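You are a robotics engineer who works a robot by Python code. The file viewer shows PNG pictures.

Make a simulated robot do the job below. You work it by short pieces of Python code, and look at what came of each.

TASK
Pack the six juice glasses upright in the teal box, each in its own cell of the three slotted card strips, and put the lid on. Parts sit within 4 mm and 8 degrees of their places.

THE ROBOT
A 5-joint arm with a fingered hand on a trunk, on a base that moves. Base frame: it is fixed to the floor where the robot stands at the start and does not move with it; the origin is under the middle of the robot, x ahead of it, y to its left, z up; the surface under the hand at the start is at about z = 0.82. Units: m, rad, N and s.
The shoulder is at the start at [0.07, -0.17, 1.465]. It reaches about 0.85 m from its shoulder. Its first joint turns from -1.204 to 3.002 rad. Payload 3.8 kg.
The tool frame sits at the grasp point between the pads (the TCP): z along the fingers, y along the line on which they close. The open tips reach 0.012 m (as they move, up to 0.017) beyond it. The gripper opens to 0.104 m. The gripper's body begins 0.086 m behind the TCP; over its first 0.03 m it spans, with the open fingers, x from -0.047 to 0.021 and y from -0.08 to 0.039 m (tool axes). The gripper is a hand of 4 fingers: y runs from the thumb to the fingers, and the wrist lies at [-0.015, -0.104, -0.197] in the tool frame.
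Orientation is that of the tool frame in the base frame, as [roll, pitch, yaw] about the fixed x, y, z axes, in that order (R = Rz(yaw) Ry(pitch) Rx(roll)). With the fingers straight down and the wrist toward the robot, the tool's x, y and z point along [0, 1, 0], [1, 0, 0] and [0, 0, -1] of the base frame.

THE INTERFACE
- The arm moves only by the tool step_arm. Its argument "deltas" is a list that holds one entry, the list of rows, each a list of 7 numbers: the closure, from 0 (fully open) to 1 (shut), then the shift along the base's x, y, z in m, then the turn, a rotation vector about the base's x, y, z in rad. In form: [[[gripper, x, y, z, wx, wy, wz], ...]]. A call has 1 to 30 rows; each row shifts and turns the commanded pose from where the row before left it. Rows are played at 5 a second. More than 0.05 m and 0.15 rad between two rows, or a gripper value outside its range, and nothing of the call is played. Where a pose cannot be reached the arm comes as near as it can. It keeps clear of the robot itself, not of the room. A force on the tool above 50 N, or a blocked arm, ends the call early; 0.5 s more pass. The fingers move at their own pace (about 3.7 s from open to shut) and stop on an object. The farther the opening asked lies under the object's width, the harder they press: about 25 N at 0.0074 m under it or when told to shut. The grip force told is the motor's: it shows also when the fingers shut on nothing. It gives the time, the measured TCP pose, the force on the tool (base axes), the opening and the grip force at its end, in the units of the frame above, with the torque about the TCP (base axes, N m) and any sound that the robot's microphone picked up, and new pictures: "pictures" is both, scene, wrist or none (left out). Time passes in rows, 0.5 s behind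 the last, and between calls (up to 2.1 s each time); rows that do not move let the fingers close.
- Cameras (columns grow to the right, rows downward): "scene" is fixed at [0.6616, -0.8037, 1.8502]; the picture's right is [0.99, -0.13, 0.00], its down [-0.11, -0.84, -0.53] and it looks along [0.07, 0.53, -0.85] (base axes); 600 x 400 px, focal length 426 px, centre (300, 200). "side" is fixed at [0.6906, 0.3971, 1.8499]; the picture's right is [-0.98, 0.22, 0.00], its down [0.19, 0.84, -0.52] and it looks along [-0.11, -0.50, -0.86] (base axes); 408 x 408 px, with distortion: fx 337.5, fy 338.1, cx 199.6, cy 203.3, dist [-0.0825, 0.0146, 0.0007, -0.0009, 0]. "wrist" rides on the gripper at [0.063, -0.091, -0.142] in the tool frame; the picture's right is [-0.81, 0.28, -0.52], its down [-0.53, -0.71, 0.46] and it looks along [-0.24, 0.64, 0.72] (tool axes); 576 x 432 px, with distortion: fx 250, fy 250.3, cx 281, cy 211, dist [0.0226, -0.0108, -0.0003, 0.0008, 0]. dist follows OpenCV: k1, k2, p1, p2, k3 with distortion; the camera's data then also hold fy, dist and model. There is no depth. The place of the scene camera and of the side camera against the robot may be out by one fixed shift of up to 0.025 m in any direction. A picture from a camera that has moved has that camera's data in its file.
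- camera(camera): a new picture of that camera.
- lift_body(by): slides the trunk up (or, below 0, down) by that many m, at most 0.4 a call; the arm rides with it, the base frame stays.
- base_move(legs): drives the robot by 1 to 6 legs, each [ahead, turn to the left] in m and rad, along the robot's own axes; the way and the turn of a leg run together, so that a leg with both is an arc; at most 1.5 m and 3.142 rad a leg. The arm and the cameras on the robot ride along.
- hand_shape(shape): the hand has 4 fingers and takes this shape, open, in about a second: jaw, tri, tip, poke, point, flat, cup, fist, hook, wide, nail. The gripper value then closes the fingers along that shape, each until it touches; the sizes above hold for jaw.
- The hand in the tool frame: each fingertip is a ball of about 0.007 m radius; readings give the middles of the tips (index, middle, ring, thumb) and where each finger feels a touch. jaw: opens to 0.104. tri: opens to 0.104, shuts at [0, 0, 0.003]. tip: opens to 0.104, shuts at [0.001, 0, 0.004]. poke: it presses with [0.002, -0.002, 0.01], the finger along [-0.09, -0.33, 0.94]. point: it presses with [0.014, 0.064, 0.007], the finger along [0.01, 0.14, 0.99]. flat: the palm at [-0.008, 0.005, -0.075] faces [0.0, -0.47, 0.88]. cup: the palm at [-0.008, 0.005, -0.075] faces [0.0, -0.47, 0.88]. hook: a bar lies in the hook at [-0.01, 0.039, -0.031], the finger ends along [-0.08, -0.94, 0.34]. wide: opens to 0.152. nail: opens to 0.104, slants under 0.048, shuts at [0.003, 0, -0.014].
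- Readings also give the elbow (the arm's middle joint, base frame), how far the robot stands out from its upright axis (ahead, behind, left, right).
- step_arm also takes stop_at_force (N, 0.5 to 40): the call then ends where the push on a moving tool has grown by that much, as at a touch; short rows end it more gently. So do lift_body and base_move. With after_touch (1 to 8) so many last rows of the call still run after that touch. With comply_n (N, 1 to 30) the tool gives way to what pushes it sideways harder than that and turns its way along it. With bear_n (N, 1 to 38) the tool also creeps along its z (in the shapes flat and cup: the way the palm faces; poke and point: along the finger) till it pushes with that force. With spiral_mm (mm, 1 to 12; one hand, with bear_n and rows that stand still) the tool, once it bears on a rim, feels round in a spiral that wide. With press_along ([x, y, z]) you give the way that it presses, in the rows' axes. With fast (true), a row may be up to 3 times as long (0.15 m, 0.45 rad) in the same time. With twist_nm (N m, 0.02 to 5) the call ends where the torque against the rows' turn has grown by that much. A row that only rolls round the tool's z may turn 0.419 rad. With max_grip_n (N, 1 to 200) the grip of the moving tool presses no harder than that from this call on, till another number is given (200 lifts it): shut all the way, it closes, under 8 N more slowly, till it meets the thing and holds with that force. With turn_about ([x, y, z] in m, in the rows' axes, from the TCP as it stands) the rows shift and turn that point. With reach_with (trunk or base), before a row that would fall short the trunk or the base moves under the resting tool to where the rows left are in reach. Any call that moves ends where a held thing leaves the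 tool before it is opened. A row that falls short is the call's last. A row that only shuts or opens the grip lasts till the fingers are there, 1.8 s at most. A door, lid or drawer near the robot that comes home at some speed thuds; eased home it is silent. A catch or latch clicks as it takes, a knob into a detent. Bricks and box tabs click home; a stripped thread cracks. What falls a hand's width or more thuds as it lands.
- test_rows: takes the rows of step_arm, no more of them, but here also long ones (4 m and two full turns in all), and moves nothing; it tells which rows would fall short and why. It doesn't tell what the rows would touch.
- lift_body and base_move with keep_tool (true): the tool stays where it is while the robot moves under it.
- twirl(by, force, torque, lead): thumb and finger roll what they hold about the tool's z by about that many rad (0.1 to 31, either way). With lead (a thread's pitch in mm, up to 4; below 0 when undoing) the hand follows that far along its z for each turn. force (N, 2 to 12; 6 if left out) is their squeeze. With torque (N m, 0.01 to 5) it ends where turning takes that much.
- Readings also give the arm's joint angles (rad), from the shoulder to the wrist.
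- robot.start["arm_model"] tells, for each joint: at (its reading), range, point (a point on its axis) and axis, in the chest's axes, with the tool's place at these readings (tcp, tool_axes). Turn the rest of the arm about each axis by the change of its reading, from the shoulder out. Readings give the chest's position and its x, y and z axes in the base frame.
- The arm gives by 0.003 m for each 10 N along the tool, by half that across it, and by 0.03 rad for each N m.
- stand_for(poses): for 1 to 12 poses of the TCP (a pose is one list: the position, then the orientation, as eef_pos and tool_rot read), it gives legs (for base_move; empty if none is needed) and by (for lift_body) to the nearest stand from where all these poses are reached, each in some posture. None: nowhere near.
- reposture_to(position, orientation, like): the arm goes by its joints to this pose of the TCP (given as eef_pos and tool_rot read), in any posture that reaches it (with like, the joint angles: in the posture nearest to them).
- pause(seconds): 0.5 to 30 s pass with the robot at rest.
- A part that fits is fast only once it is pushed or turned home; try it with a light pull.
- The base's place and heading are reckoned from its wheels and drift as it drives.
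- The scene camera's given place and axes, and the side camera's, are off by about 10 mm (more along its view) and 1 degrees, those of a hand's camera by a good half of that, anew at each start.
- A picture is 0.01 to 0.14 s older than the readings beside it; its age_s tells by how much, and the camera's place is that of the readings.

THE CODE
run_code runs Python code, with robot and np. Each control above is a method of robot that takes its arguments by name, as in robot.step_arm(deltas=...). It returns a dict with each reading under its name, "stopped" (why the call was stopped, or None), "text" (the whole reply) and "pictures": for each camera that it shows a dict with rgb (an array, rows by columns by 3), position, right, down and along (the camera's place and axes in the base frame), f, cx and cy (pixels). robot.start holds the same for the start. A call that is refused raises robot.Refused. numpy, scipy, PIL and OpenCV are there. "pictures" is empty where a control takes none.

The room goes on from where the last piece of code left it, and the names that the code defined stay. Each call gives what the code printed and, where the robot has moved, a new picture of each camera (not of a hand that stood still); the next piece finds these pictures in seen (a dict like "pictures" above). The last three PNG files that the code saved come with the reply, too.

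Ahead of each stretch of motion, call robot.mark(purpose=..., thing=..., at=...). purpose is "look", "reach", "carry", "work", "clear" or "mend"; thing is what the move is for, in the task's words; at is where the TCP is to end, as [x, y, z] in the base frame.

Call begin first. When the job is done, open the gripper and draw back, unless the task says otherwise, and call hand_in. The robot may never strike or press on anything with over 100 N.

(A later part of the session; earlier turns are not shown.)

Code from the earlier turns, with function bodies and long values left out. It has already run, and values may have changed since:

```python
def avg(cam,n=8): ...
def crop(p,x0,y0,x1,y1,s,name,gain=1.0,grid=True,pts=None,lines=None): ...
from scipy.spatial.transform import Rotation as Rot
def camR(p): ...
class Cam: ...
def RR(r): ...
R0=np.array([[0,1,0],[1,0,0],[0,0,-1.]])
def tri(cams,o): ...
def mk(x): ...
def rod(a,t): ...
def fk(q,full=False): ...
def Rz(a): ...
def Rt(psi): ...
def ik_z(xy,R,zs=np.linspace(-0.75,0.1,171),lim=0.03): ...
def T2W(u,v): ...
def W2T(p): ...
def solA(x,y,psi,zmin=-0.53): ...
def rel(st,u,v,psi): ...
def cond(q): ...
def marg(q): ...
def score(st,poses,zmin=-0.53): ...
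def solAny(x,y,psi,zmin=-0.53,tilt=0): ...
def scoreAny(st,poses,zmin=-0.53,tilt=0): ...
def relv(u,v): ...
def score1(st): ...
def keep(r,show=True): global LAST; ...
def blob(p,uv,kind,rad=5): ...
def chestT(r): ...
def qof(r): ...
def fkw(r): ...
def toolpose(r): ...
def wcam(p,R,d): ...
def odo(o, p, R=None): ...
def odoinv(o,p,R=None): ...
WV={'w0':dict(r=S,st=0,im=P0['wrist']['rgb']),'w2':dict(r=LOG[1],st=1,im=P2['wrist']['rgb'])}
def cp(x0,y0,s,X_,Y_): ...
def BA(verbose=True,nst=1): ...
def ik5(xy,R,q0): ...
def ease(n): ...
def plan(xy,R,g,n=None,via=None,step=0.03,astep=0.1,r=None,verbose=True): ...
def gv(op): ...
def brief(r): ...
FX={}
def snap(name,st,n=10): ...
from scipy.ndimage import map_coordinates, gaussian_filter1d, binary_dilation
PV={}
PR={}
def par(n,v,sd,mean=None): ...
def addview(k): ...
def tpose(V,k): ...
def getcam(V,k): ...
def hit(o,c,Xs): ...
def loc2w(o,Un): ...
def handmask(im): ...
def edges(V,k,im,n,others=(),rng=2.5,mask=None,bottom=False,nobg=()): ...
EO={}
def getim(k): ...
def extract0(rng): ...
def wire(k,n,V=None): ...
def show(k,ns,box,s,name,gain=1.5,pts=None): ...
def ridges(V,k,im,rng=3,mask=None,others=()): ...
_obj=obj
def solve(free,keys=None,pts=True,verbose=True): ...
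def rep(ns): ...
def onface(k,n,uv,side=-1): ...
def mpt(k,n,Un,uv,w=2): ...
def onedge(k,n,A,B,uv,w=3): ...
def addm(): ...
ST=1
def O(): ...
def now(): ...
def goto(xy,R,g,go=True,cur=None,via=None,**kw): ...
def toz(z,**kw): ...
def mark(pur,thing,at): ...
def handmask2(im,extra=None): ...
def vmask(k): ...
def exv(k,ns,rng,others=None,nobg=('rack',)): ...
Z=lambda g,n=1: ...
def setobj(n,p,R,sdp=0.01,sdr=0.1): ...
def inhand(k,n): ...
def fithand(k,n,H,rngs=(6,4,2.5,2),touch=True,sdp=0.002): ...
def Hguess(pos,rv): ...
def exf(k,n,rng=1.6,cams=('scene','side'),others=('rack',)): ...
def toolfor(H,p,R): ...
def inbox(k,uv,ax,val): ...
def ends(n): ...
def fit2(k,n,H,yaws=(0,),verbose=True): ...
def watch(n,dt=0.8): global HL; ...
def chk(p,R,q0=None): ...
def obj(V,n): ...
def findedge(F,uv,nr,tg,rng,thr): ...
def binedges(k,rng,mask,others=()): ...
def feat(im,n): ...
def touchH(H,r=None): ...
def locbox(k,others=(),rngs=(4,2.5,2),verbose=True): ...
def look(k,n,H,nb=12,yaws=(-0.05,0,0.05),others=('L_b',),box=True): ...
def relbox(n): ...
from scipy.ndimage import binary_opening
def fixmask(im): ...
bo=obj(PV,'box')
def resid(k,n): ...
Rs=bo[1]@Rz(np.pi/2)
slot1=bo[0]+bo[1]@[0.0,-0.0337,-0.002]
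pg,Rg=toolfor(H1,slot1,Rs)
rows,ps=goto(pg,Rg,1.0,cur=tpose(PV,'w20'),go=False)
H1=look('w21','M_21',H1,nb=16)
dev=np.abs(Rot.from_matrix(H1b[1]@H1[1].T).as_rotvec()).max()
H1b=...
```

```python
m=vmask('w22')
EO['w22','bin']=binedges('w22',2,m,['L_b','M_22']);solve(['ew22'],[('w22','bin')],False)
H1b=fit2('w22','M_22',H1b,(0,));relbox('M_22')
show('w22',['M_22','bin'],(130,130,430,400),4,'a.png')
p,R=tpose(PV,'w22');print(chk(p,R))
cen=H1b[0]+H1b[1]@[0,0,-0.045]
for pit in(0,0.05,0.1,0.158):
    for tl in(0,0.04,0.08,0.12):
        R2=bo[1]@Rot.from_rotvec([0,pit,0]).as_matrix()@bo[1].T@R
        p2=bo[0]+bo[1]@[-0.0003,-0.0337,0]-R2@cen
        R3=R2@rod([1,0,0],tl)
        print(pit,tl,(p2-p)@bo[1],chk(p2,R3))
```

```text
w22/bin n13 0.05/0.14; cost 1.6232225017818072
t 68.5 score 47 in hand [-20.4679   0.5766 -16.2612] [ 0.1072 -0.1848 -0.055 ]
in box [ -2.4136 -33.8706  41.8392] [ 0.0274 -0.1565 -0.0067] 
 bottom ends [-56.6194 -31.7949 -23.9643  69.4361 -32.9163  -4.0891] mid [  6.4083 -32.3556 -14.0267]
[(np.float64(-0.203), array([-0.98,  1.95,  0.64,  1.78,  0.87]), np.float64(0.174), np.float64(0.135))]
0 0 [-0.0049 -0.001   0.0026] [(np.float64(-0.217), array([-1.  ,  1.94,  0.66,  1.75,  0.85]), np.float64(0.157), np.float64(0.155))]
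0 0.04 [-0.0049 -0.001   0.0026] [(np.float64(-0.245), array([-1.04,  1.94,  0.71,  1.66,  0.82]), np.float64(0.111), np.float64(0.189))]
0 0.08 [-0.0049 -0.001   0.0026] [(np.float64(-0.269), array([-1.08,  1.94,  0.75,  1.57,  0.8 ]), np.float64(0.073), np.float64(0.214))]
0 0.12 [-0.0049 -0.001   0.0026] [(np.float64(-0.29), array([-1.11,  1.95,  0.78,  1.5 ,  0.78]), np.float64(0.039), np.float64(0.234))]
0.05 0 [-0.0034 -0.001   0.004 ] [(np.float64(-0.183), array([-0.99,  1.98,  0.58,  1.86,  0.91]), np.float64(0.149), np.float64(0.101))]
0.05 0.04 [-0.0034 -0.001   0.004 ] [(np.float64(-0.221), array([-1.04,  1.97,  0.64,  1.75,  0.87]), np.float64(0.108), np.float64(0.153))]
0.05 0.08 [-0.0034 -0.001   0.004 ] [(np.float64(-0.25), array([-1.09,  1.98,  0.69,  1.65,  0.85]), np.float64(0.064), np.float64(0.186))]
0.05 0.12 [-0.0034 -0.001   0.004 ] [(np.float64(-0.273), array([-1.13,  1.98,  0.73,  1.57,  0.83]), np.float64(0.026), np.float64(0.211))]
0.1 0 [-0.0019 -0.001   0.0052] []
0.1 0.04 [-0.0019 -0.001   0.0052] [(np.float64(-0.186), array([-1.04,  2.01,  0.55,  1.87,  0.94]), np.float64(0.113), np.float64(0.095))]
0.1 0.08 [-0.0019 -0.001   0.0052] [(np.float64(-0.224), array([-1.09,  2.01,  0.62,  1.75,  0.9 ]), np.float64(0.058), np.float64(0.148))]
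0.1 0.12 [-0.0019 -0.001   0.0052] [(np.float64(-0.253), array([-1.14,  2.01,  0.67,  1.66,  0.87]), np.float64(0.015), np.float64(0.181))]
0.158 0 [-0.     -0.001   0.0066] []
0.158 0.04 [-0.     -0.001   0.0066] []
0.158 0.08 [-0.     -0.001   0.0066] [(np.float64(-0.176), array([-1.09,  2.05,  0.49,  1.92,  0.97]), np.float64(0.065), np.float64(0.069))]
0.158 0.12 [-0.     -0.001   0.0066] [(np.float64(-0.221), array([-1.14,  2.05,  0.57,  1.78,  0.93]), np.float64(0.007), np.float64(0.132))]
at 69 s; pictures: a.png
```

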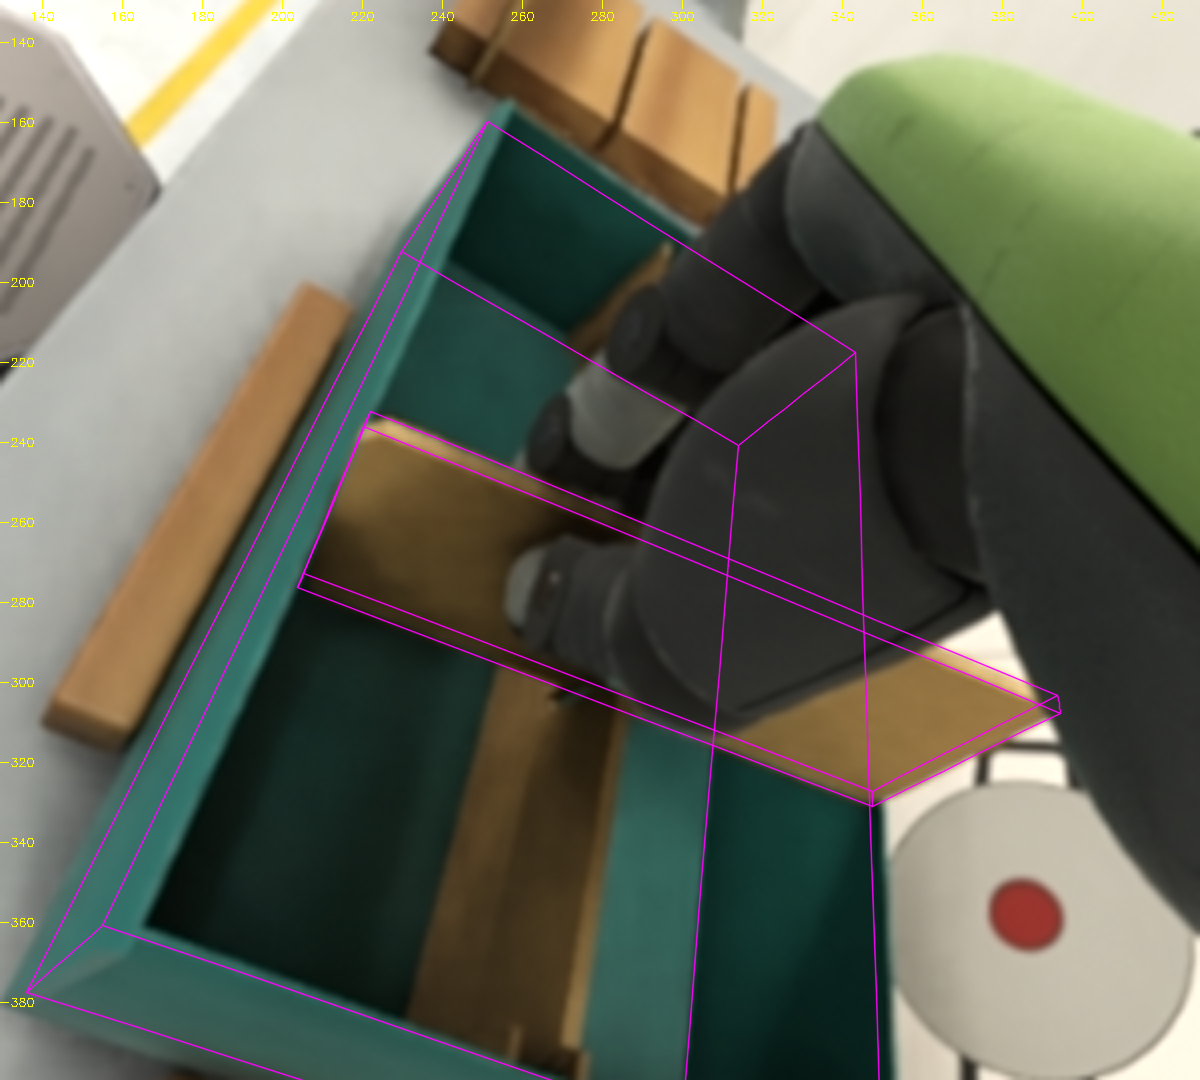

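```python
BOX0=PV['box'].copy()
def obj(V,n):
    if n in('box','bin','bout','rim'):
        s=V['binS'];t={'bin':0,'box':0.0015,'rim':0.0015,'bout':s[3]}[n];d=V['bd'];R=Rz(V['box'][3])
        return V['box'][:3]+R@d[:3],R@Rot.from_rotvec(d[3:]).as_matrix(),s[:3]+[2*t,2*t,0.002 if n!='bin' else 0]
    return _obj(V,n)
par('bd',np.zeros(6),[0.01]*3+[0.1]*3)
def fitbox(k,others=(),guesses=([0]*6,),rngs=(5,3,2)):
    m=vmask(k);best=None
    for g in guesses:
        PV['bd']=np.array(g,float)
        for rng in rngs:
            EO[k,'bin']=binedges(k,rng,m,others)
            if len(EO[k,'bin'])>5: solve(['bd'],[(k,'bin')],False,False)
        E=EO[k,'bin'];e=((getcam(PV,k).proj(loc2w(obj(PV,'bin'),E[:,:3]))-E[:,3:5])*E[:,5:7]).sum(1);sc=np.exp(-(e/0.5)**2).sum()
        if best is None or sc>best[0]: best=(sc,PV['bd'].copy())
    PV['bd']=best[1];print('box moved',best[1][:3]*1000,best[1][3:],'score',best[0])
fitbox('w22',['M_22','L_b'],[[0.004,0,0.004,0,0.06,0],[0.005,0,0.006,0,0.09,0],[0.003,0,0.002,0,0.03,0],[0.005,0,0,0,0,0]])
show('w22',['M_22','bin'],(110,130,430,432),4,'a.png')
crop(FX['w22']['scene'],180,120,270,220,10,'b.png',1.4,lines=wire('scene','bout'))
crop(FX['w22']['side'],170,190,260,285,10,'c.png',1.6,lines=wire('side','bout'))
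```

```text
box moved [ 3.6588 -0.3308  3.4436] [-0.0002  0.0577 -0.0014] score 38.12012225176708
at 69 s; pictures: a.png, b.png, c.png
```

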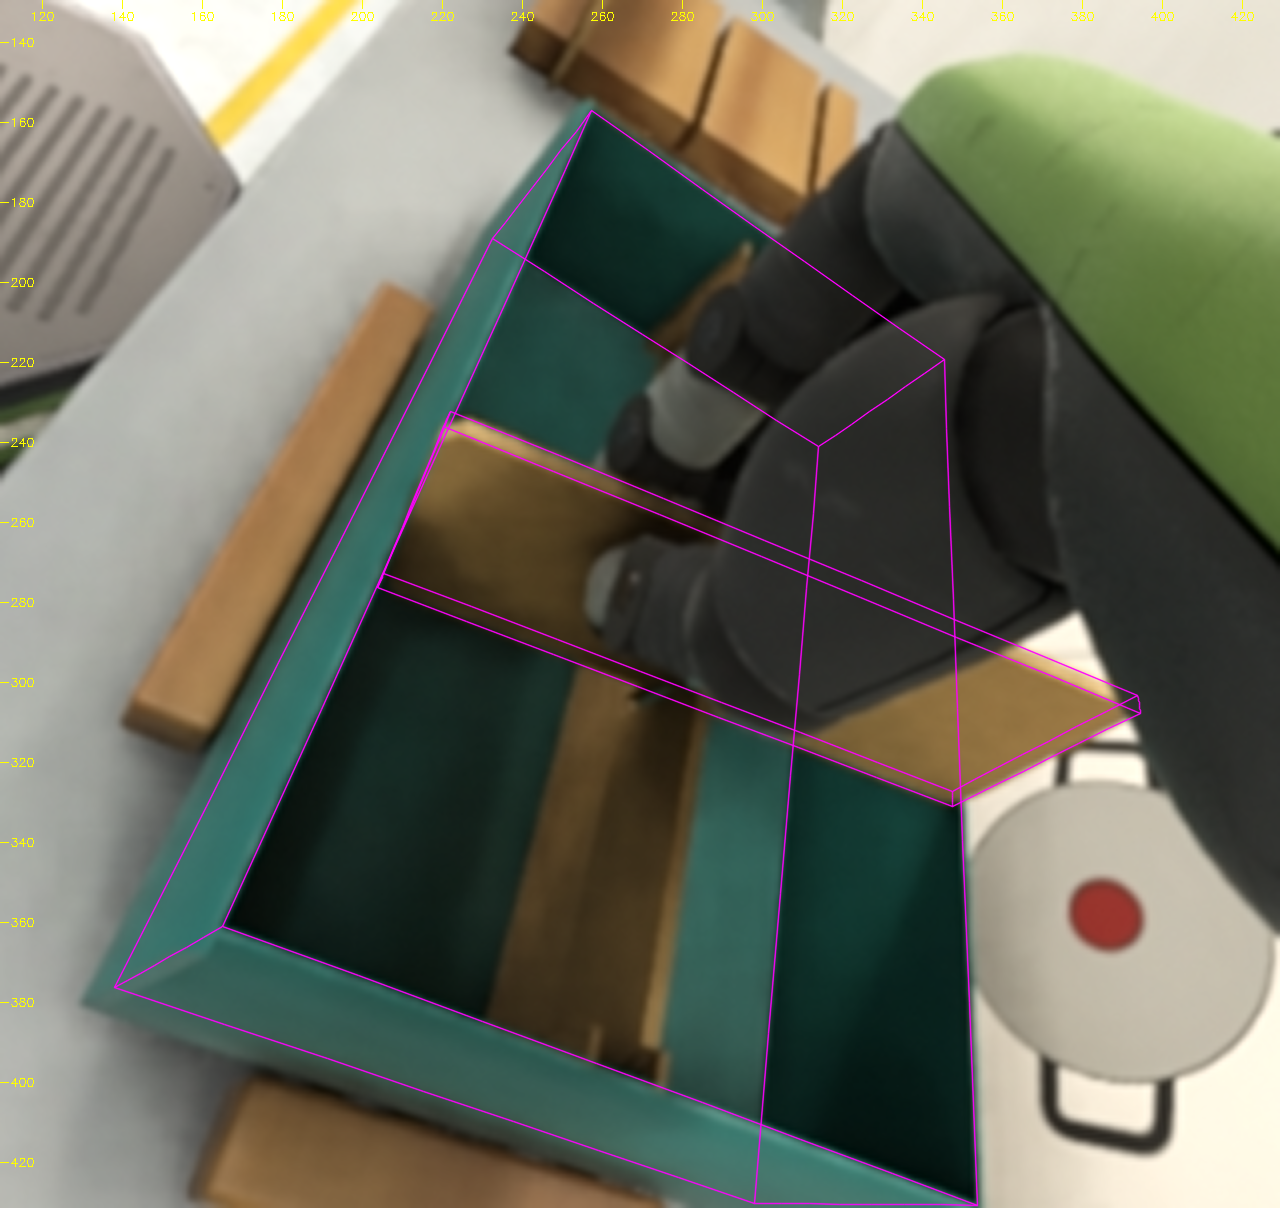

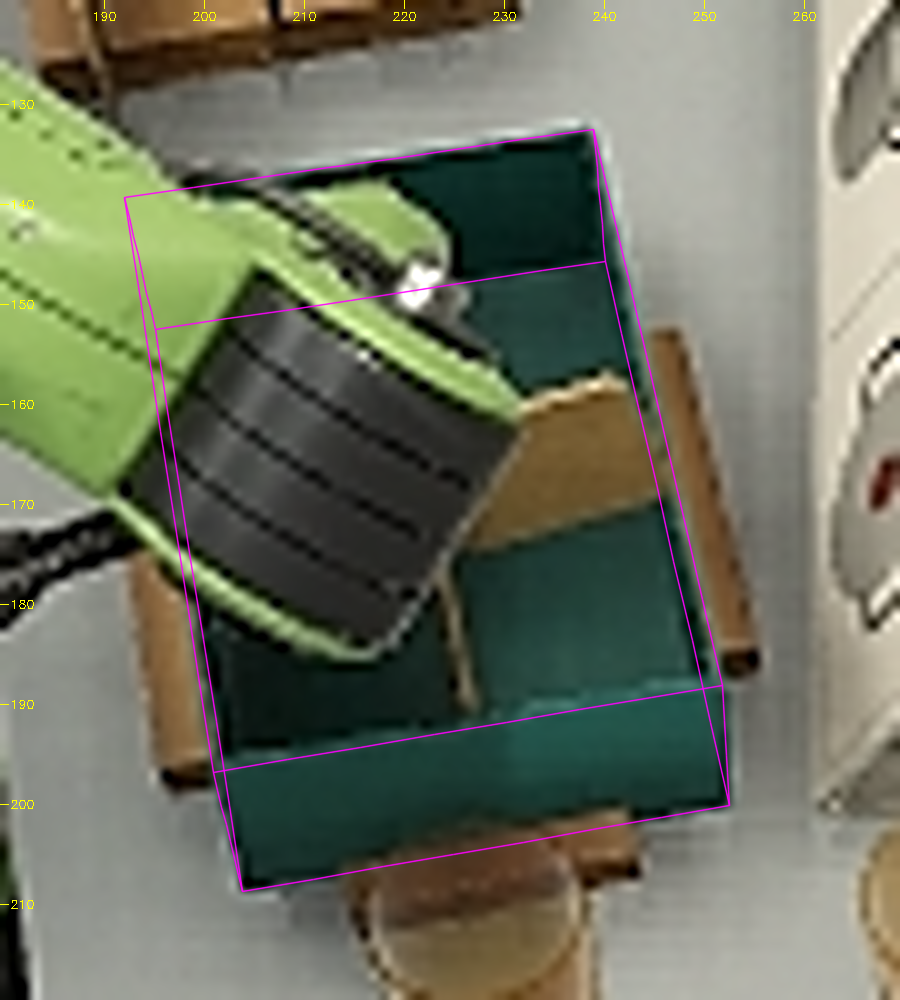

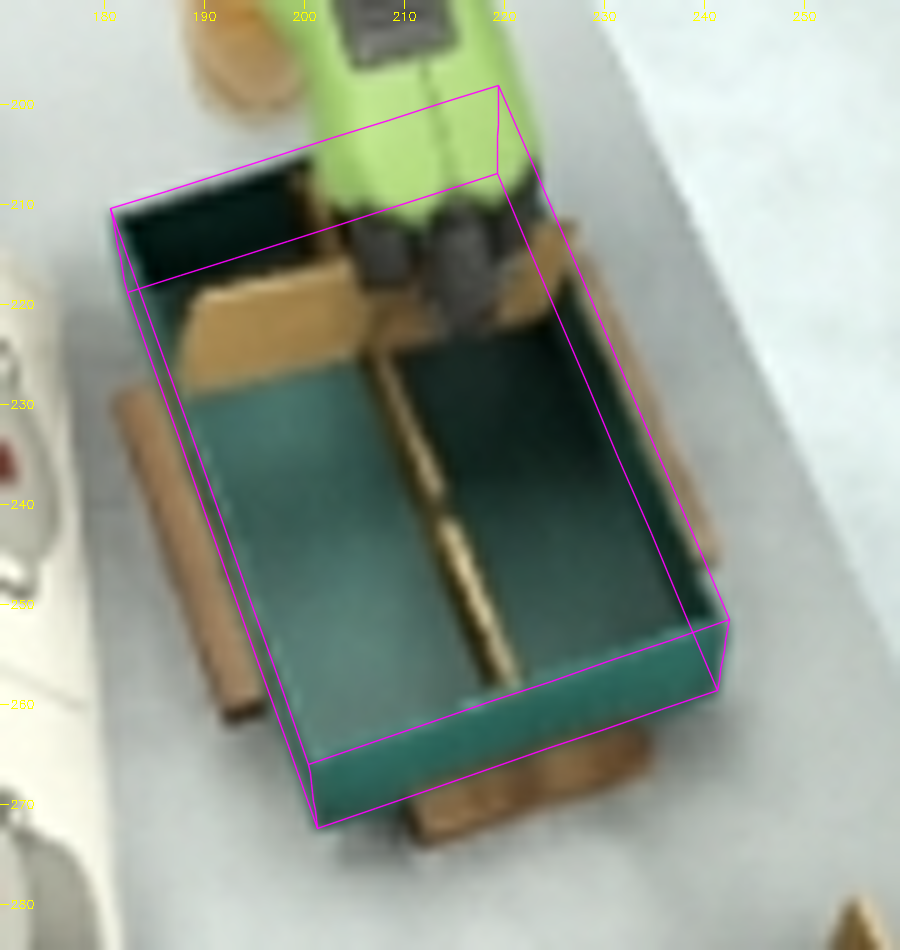

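```python
PV['bd'][:]=0;bo=obj(PV,'box')
p,R=tpose(PV,'w22')
for pit,tl in((0.14,0.07),(0.14,0.08),(0.15,0.085),(0.15,0.09)):
    R2=bo[1]@Rot.from_rotvec([0,pit,0]).as_matrix()@bo[1].T@R;R3=R2@rod([1,0,0],tl)
    d=(bo[0]+bo[1]@[-0.0005,-0.0337,0]-R2@cen-p)@bo[1];p2=p+bo[1]@[d[0],0,0]
    print(pit,tl,d);goto(p2,R3,1.0,cur=(p,R),go=False,n=6)
```

```text
0.14 0.07 [-0.0008 -0.001   0.0062]
n 6 z [0.91  0.911 0.914 0.916 0.919 0.921] q [-1.0828  2.0332  0.5421  1.8626  0.9476] marg 0.069 cond 0.100
0.14 0.08 [-0.0008 -0.001   0.0062]
n 6 z [0.909 0.909 0.909 0.909 0.91  0.911] q [-1.0975  2.0321  0.5612  1.8311  0.9372] marg 0.054 cond 0.115
0.15 0.085 [-0.0005 -0.001   0.0064]
n 6 z [0.909 0.909 0.91  0.911 0.913 0.914] q [-1.1034  2.0393  0.5484  1.8442  0.9446] marg 0.048 cond 0.109
0.15 0.09 [-0.0005 -0.001   0.0064]
n 6 z [0.908 0.908 0.908 0.908 0.908 0.908] q [-1.1104  2.039   0.5574  1.8291  0.9399] marg 0.041 cond 0.116
at 69 s; pictures: scene, wrist, side
```

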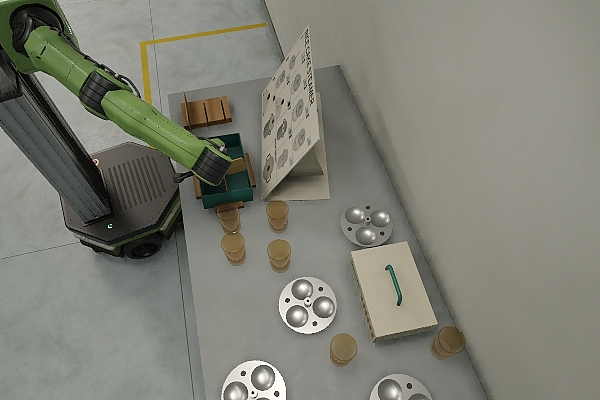

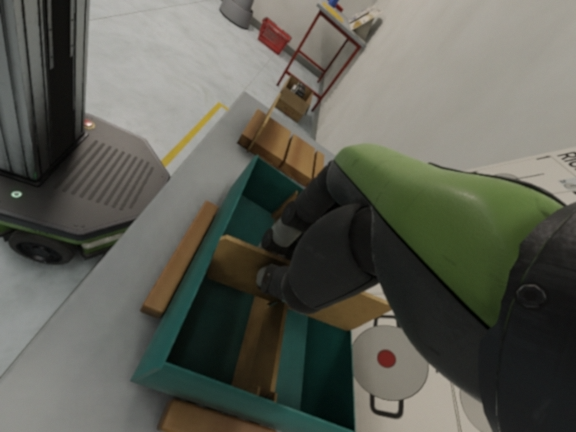

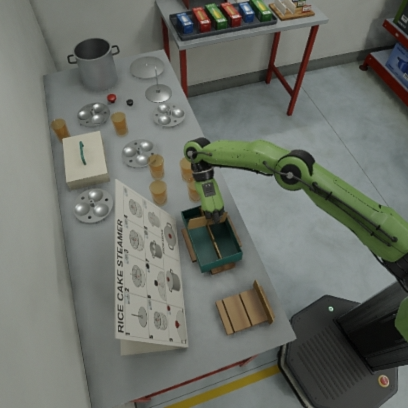

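```python
pit,tl=0.14,0.07
R2=bo[1]@Rot.from_rotvec([0,pit,0]).as_matrix()@bo[1].T@R;R3=R2@rod([1,0,0],tl);p2=p+bo[1]@[-0.0014,0,0]
mark('mend','first short slotted card strip',np.r_[p2[:2],0.919])
goto(p2,R3,1.0,cur=(p,R),n=6)
def look(k,n,H,nb=12,yaws=(-0.05,0,0.05),others=('L_b',),box=True):
    snap(k,ST,nb);addview(k);H2=fit2(k,n,touchH(H),yaws)
    if box: fitbox(k,list(others)+[n],[PV['bd'].copy()*0]);relbox(n)
    return H2
H1c=look('w23','M_23',H1b)
show('w23',['M_23','bin'],(110,130,430,432),4,'a.png')
crop(WV['w23']['im'],170,200,410,370,6,'b.png',1.8)
crop(FX['w23']['scene'],180,120,270,220,10,'c.png',1.4,lines=wire('scene','M_23'))
```

```text
n 6 z [0.909 0.911 0.912 0.915 0.917 0.918] q [-1.0855  2.031   0.5485  1.8551  0.9443] marg 0.066 cond 0.105
{'stopped': None, 'clock': 70.1, 'eef_pos': [0.5356, -0.0994, 0.9195], 'tool_rot': [3.082, -0.172, -3.072], 'force': [0.2, 0.4, -0.1], 'wrist_torque': [0.0, -0.04, -0.02], 'opening': 0.0, 'finger_force': 6.3, 'fingertips': [[0.009, 0.0044, 0.005], [-0.0084, 0.0057, 0.0039], [-0.0255, -0.0035, -0.0653], [-0.0007, -0.0088, 0.0031]], 'touch': [[0.009, -0.0005, 0.0037], [-0.009, 0.0001, 0.0041], None, [-0.0006, -0.0044, 0.0044]], 'joint angles': [-1.082, 2.035, 0.0, 0.553, 0.0, 1.85, 0.948], "joints allow a turn about the tool's z of": [0.0, 0.0], 'trunk travel left (down, up)': [-0.568, 0.372], 'chest position': [0.021, 0.3453, 1.114]}
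err [0.7612 1.9667] [-0.0014 -0.0006  0.0007] z 0.9191950341590133
t 70.1 score 45 in hand [-21.6269   1.8445 -13.9622] [ 0.1088 -0.1291 -0.0961]
box moved [-0.079  -0.2023  1.1752] [-0.0011  0.0012 -0.0043] score 41.89943274304861
in box [  0.1686 -29.318   45.9452] [-0.039   0.0393  0.0517] 
 bottom ends [-65.6689 -34.8256  -7.9786  61.68   -28.3337 -13.1147] mid [ -1.9945 -31.5797 -10.5466]
at 70 s; pictures: scene, wrist, side, a.png, b.png, c.png
```

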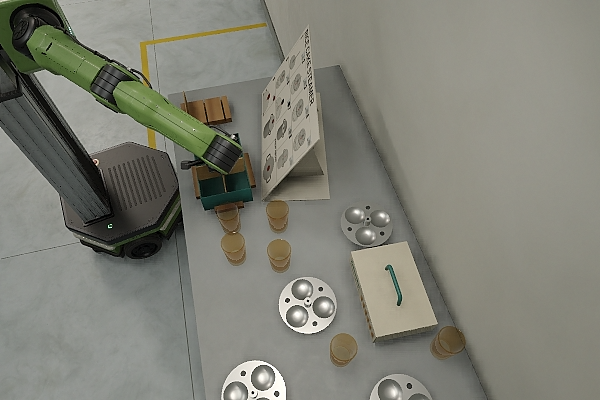

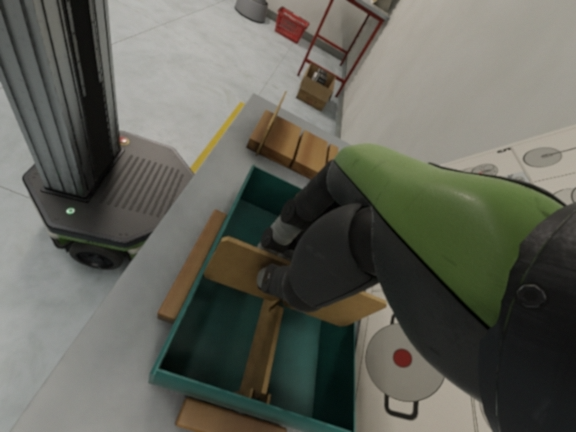

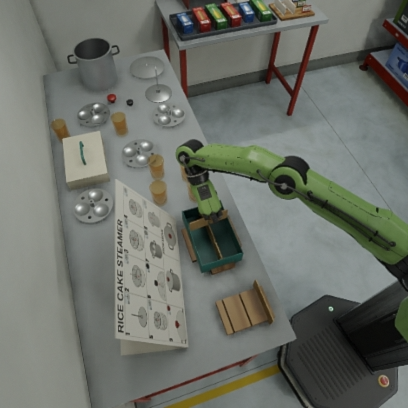

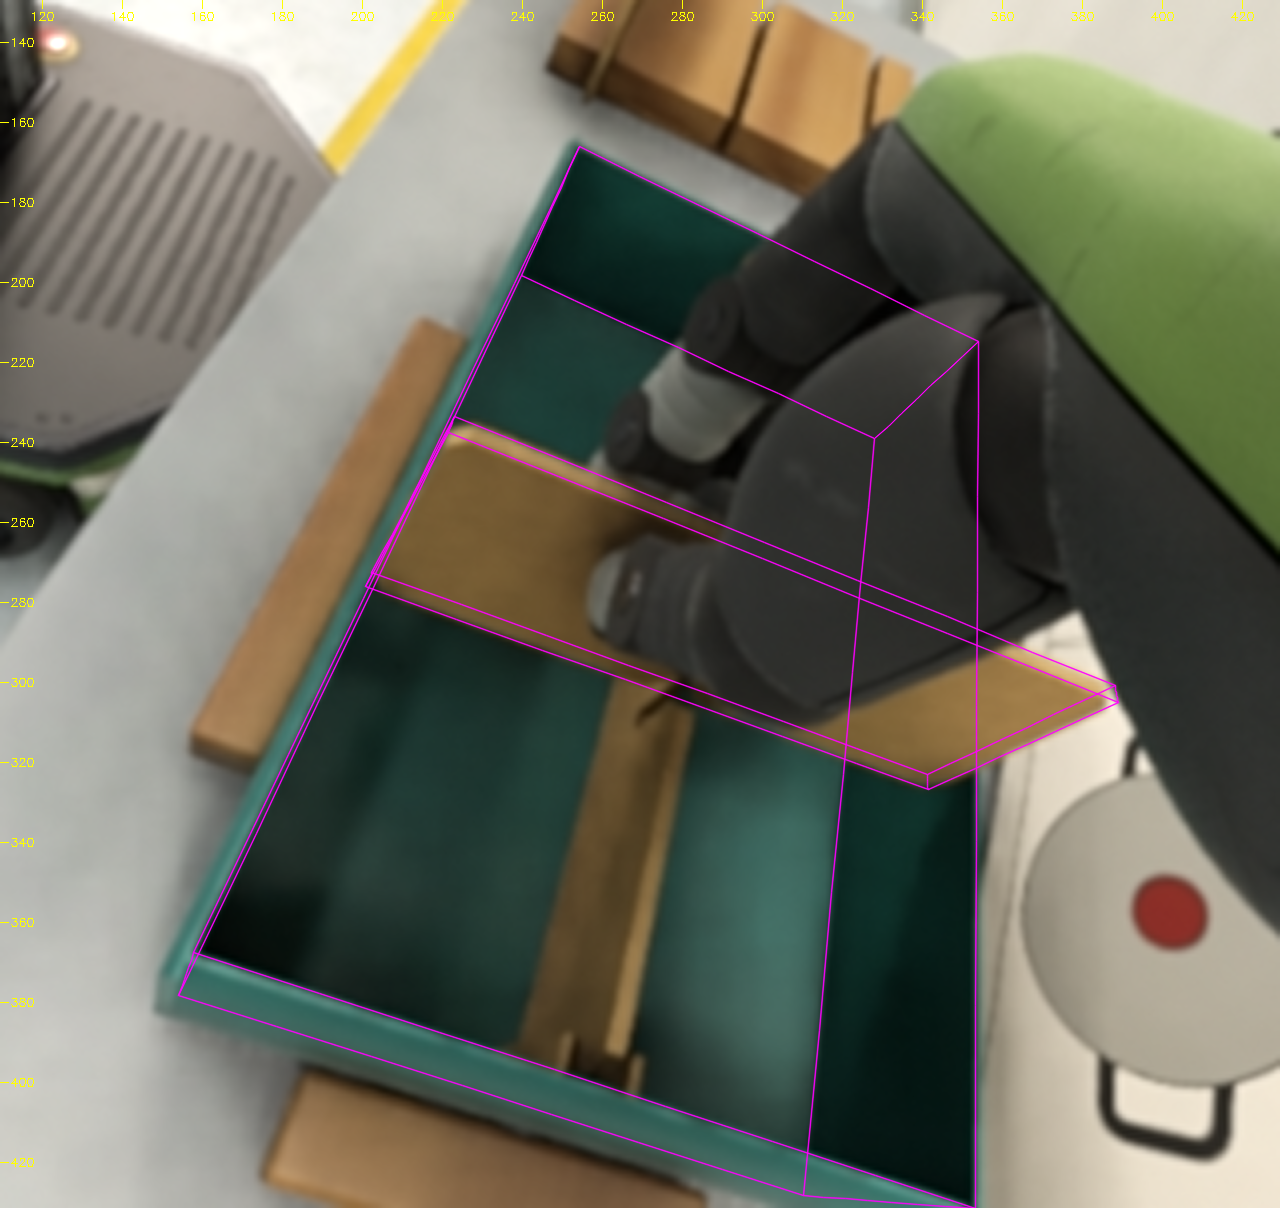

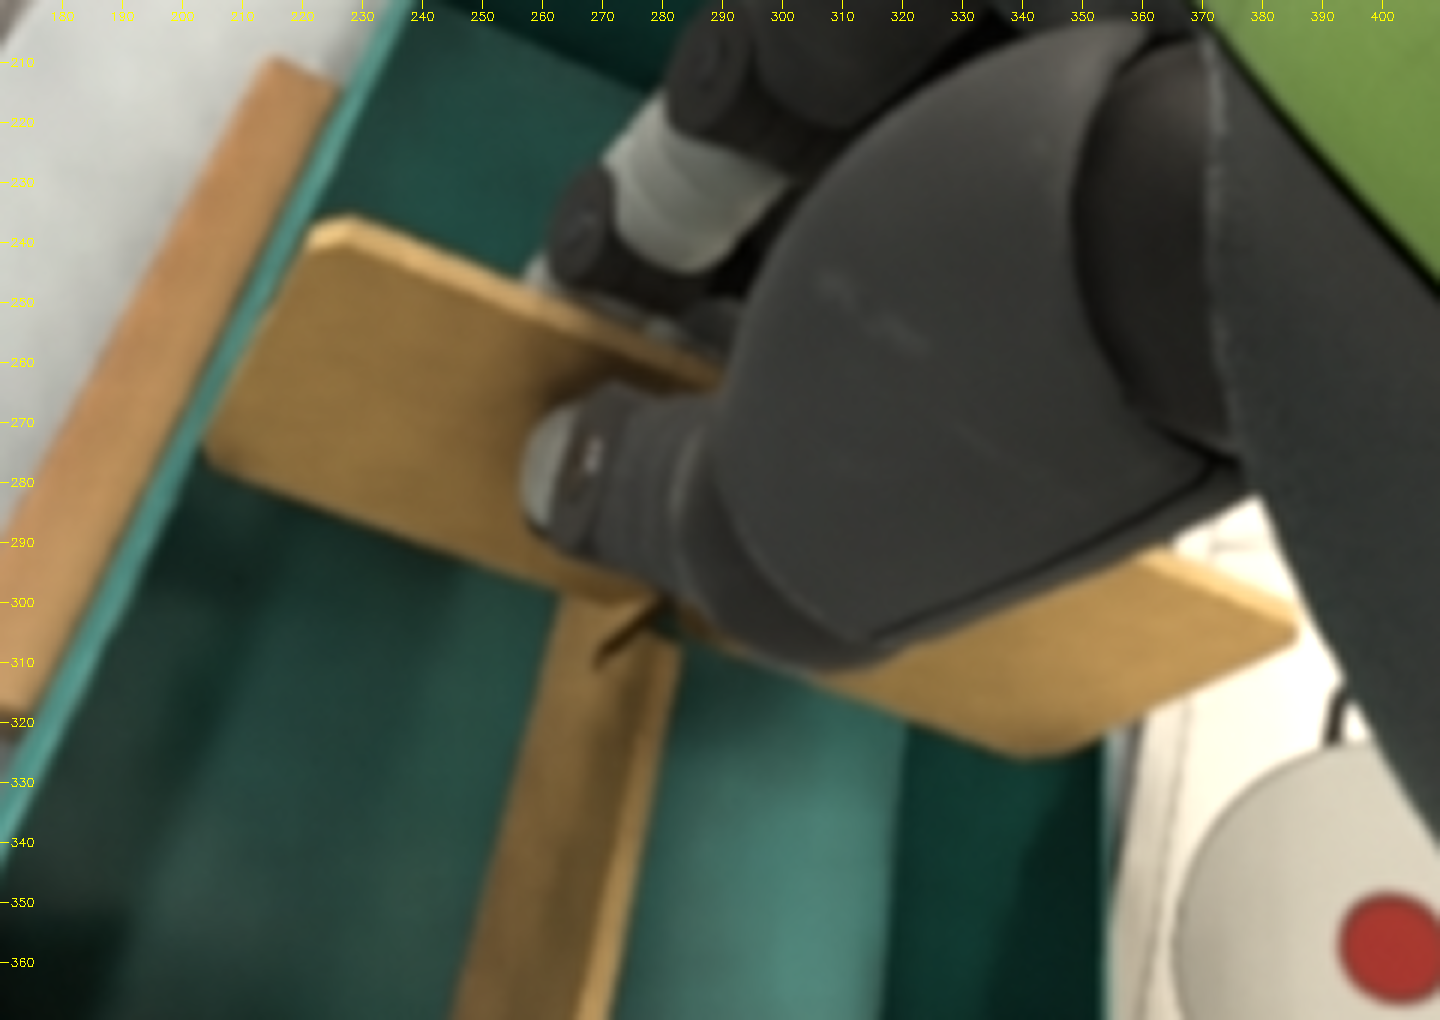

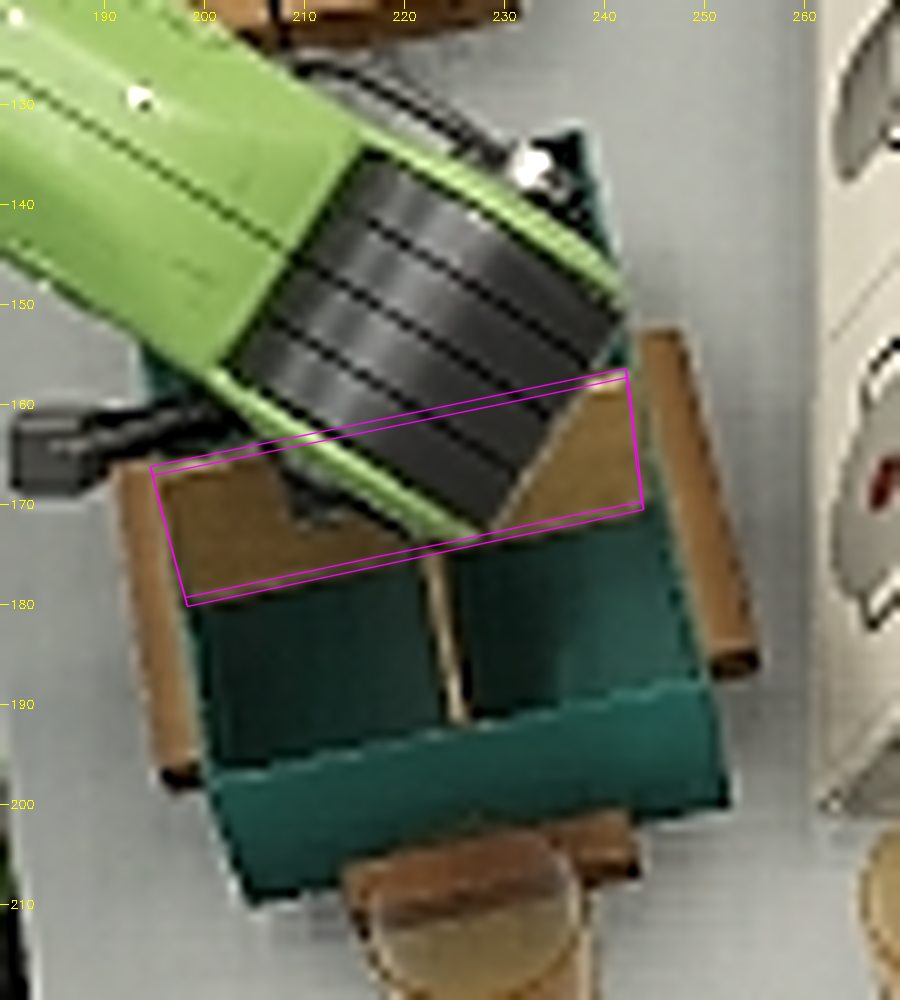

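```python
def trim(H,ptar,Rs,cur,dz=0,tilts=np.arange(-0.07,0.0701,0.005),at=(0,0,-0.04)):
    best=None
    for tl in tilts:
        R_=Rs@rod([0,1,0],tl);pg,Rg=toolfor(H,ptar-R_@np.array(at),R_)
        try:
            pf,Rf=fkw(LAST);M=Rz(-O()[2]);c,Rc=chestT(LAST);a=Rc.T@(pf+M@(np.r_[pg[:2],cur[0][2]]-cur[0])-c)
            q,pp=ik5(a[:2],Rc.T@M@(Rg@cur[1].T)@M.T@Rf,qof(LAST))
        except Exception: continue
        z=(c+Rc@pp)[2]-pf[2]
        if marg(q)>0.02 and(best is None or abs(z-dz)<best[0]): best=(abs(z-dz),tl,z,pg,Rg)
    print('tilt',best[1],'dz',best[2]);return best[3:]
bo=obj(PV,'box');Rs=bo[1]@Rz(np.pi/2+0.005)
pg,Rg=trim(H1c,bo[0]+bo[1]@[-0.0002,-0.033,0],Rs,tpose(PV,'w23'),-0.002)
rows,ps=goto(pg,Rg,1.0,cur=tpose(PV,'w23'),go=False,n=3)
if abs(ps[-1,2]-LAST['eef_pos'][2])<0.006:
    goto(pg,Rg,1.0,cur=tpose(PV,'w23'),n=3)
    H1c=look('w24','M_24',H1c)
    crop(WV['w24']['im'],170,200,410,370,6,'b.png',1.8)
```

```text
tilt 0.015000000000000069 dz -0.0023425522392789278
n 3 z [0.918 0.917 0.917] q [-1.03    1.9972  0.5911  1.8076  0.9635] marg 0.085 cond 0.108
n 3 z [0.918 0.917 0.917] q [-1.03    1.9972  0.5911  1.8076  0.9635] marg 0.085 cond 0.108
{'stopped': None, 'clock': 71.2, 'eef_pos': [0.5357, -0.1011, 0.9156], 'tool_rot': [3.056, -0.135, -3.111], 'force': [0.1, 0.0, 0.5], 'wrist_torque': [-0.03, -0.02, 0.02], 'opening': 0.0, 'finger_force': 5.9, 'fingertips': [[0.009, 0.0044, 0.005], [-0.0084, 0.0057, 0.0039], [-0.0255, -0.0035, -0.0653], [-0.0007, -0.0088, 0.0031]], 'touch': [[0.009, -0.0007, 0.0038], [-0.0089, 0.0, 0.0039], None, [-0.0006, -0.0045, 0.0038]], 'joint angles': [-1.037, 1.995, 0.0, 0.592, 0.0, 1.805, 0.958], "joints allow a turn about the tool's z of": [0.0, 0.0], 'trunk travel left (down, up)': [-0.568, 0.372], 'chest position':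 [0.0208, 0.345, 1.1167]}
err [-0.9377 -0.6529] [-0.0011  0.0016  0.0024] z 0.9158956185777049
t 71.2 score 44 in hand [-22.3188   1.6409 -13.635 ] [ 0.097  -0.0833 -0.1107]
box moved [-1.4222 -0.2404  0.9766] [-0.002   0.002  -0.0063] score 44.895825854861364
in box [  0.8117 -33.1062  43.2547] [-0.0003  0.0453  0.0251] 
 bottom ends [-65.4747 -34.7592 -10.3744  61.9716 -31.554  -16.1568] mid [ -1.7515 -33.1566 -13.2656]
at 71 s; pictures: scene, wrist, side, b.png
```

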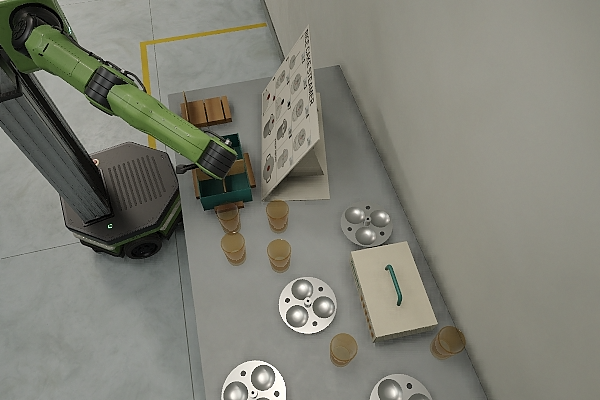

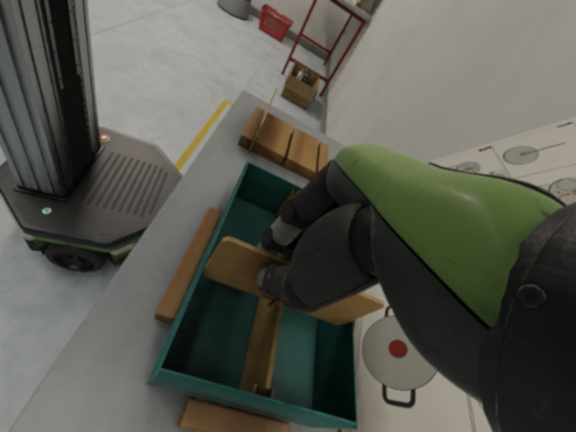

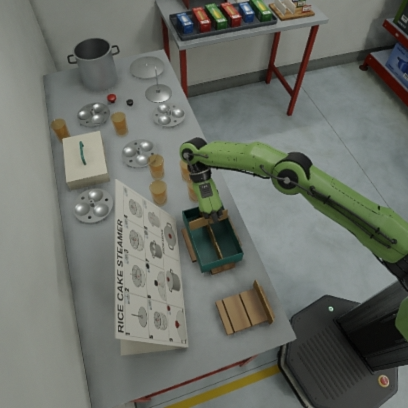

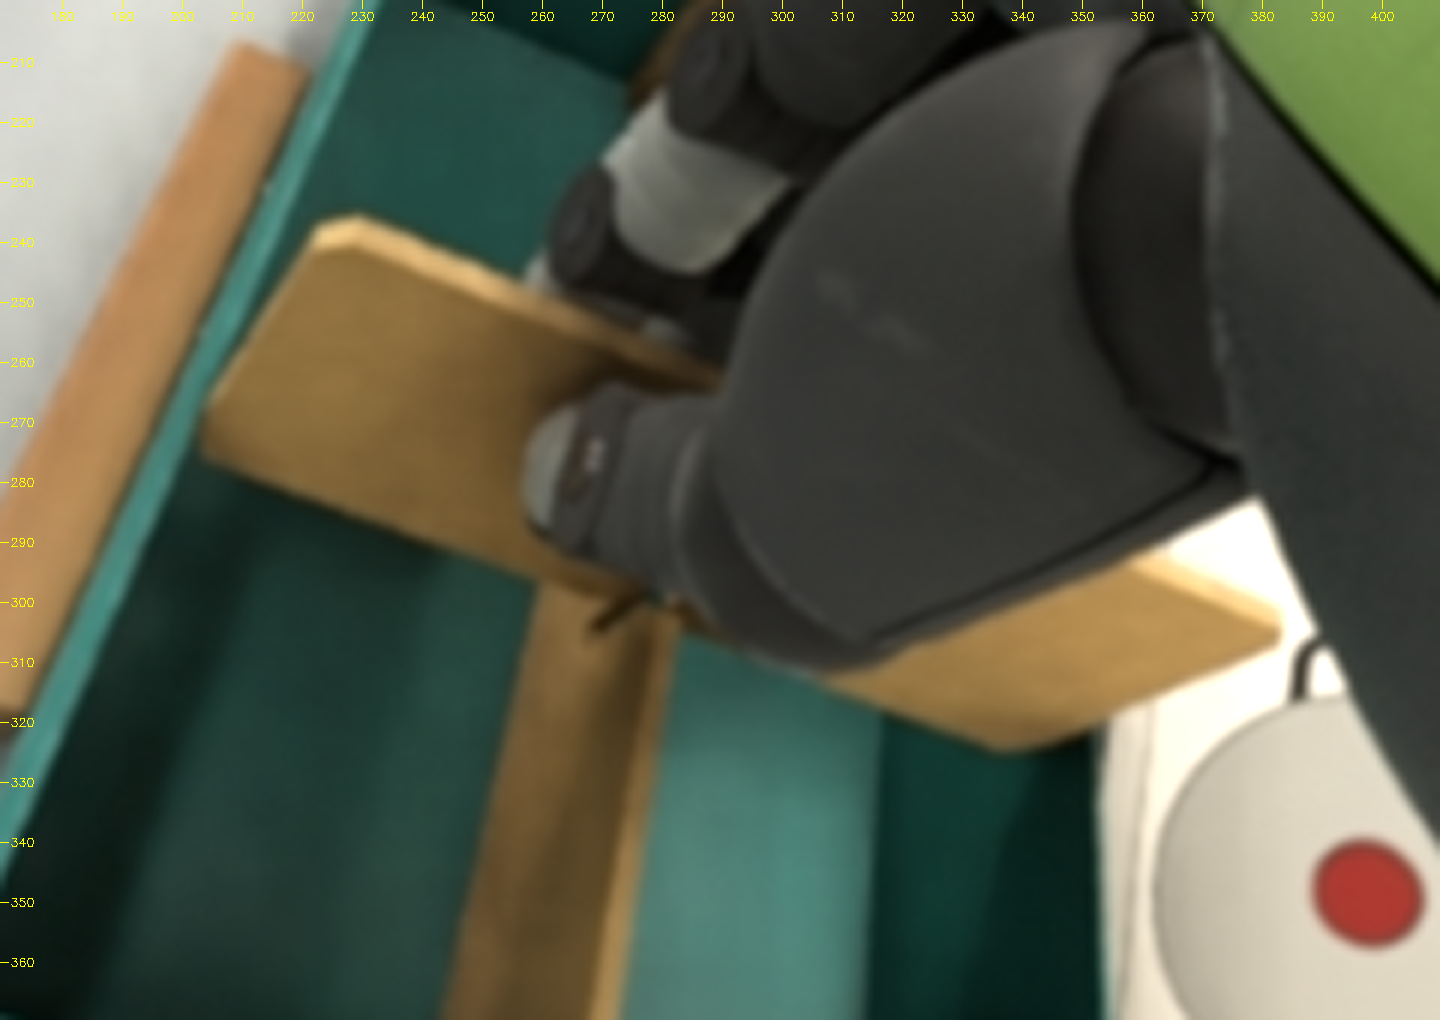

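```python
mark('carry','first short slotted card strip',np.r_[now()[0][:2],0.869])
brief(robot.lift_body(by=-0.047,stop_at_force=2.5))
H1d=look('w25','M_25',H1c,yaws=(0,))
crop(WV['w25']['im'],110,110,440,432,4,'b.png',1.8)
crop(FX['w25']['side'],170,190,260,285,10,'c.png',1.6)
```

```text
{'stopped': None, 'clock': 74.6, 'eef_pos': [0.5361, -0.1018, 0.8695], 'tool_rot': [3.058, -0.133, -3.11], 'force': [-0.3, -0.6, 0.0], 'wrist_torque': [0.0, -0.02, -0.01], 'opening': 0.0, 'finger_force': 5.8, 'fingertips': [[0.009, 0.0044, 0.005], [-0.0097, 0.0056, 0.0041], [-0.0255, -0.0035, -0.0653], [0.0002, -0.0097, 0.002]], 'touch': [[0.0093, -0.0025, 0.0044], [-0.0093, 0.0, 0.0045], None, [0.0002, -0.0044, 0.003]], 'joint angles': [-1.038, 1.997, 0.0, 0.593, 0.0, 1.799, 0.956], 'trunk travel left (down, up)': [-0.521, 0.419], 'chest position': [0.021, 0.345, 1.0712]}
t 74.6 score 34 in hand [-21.8532   0.7622 -14.3387] [ 0.0966 -0.1409 -0.0645]
box moved [-0.3745 -0.8403  0.685 ] [-0.0057  0.0012 -0.0031] score 36.820773998073484
in box [  0.2314 -33.6621  -1.9064] [-0.0051 -0.0117 -0.0256] 
 bottom ends [-62.8953 -32.3285 -59.2294  64.6718 -35.5942 -57.731 ] mid [  0.8883 -33.9614 -58.4802]
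at 75 s; pictures: scene, wrist, side, b.png, c.png
```

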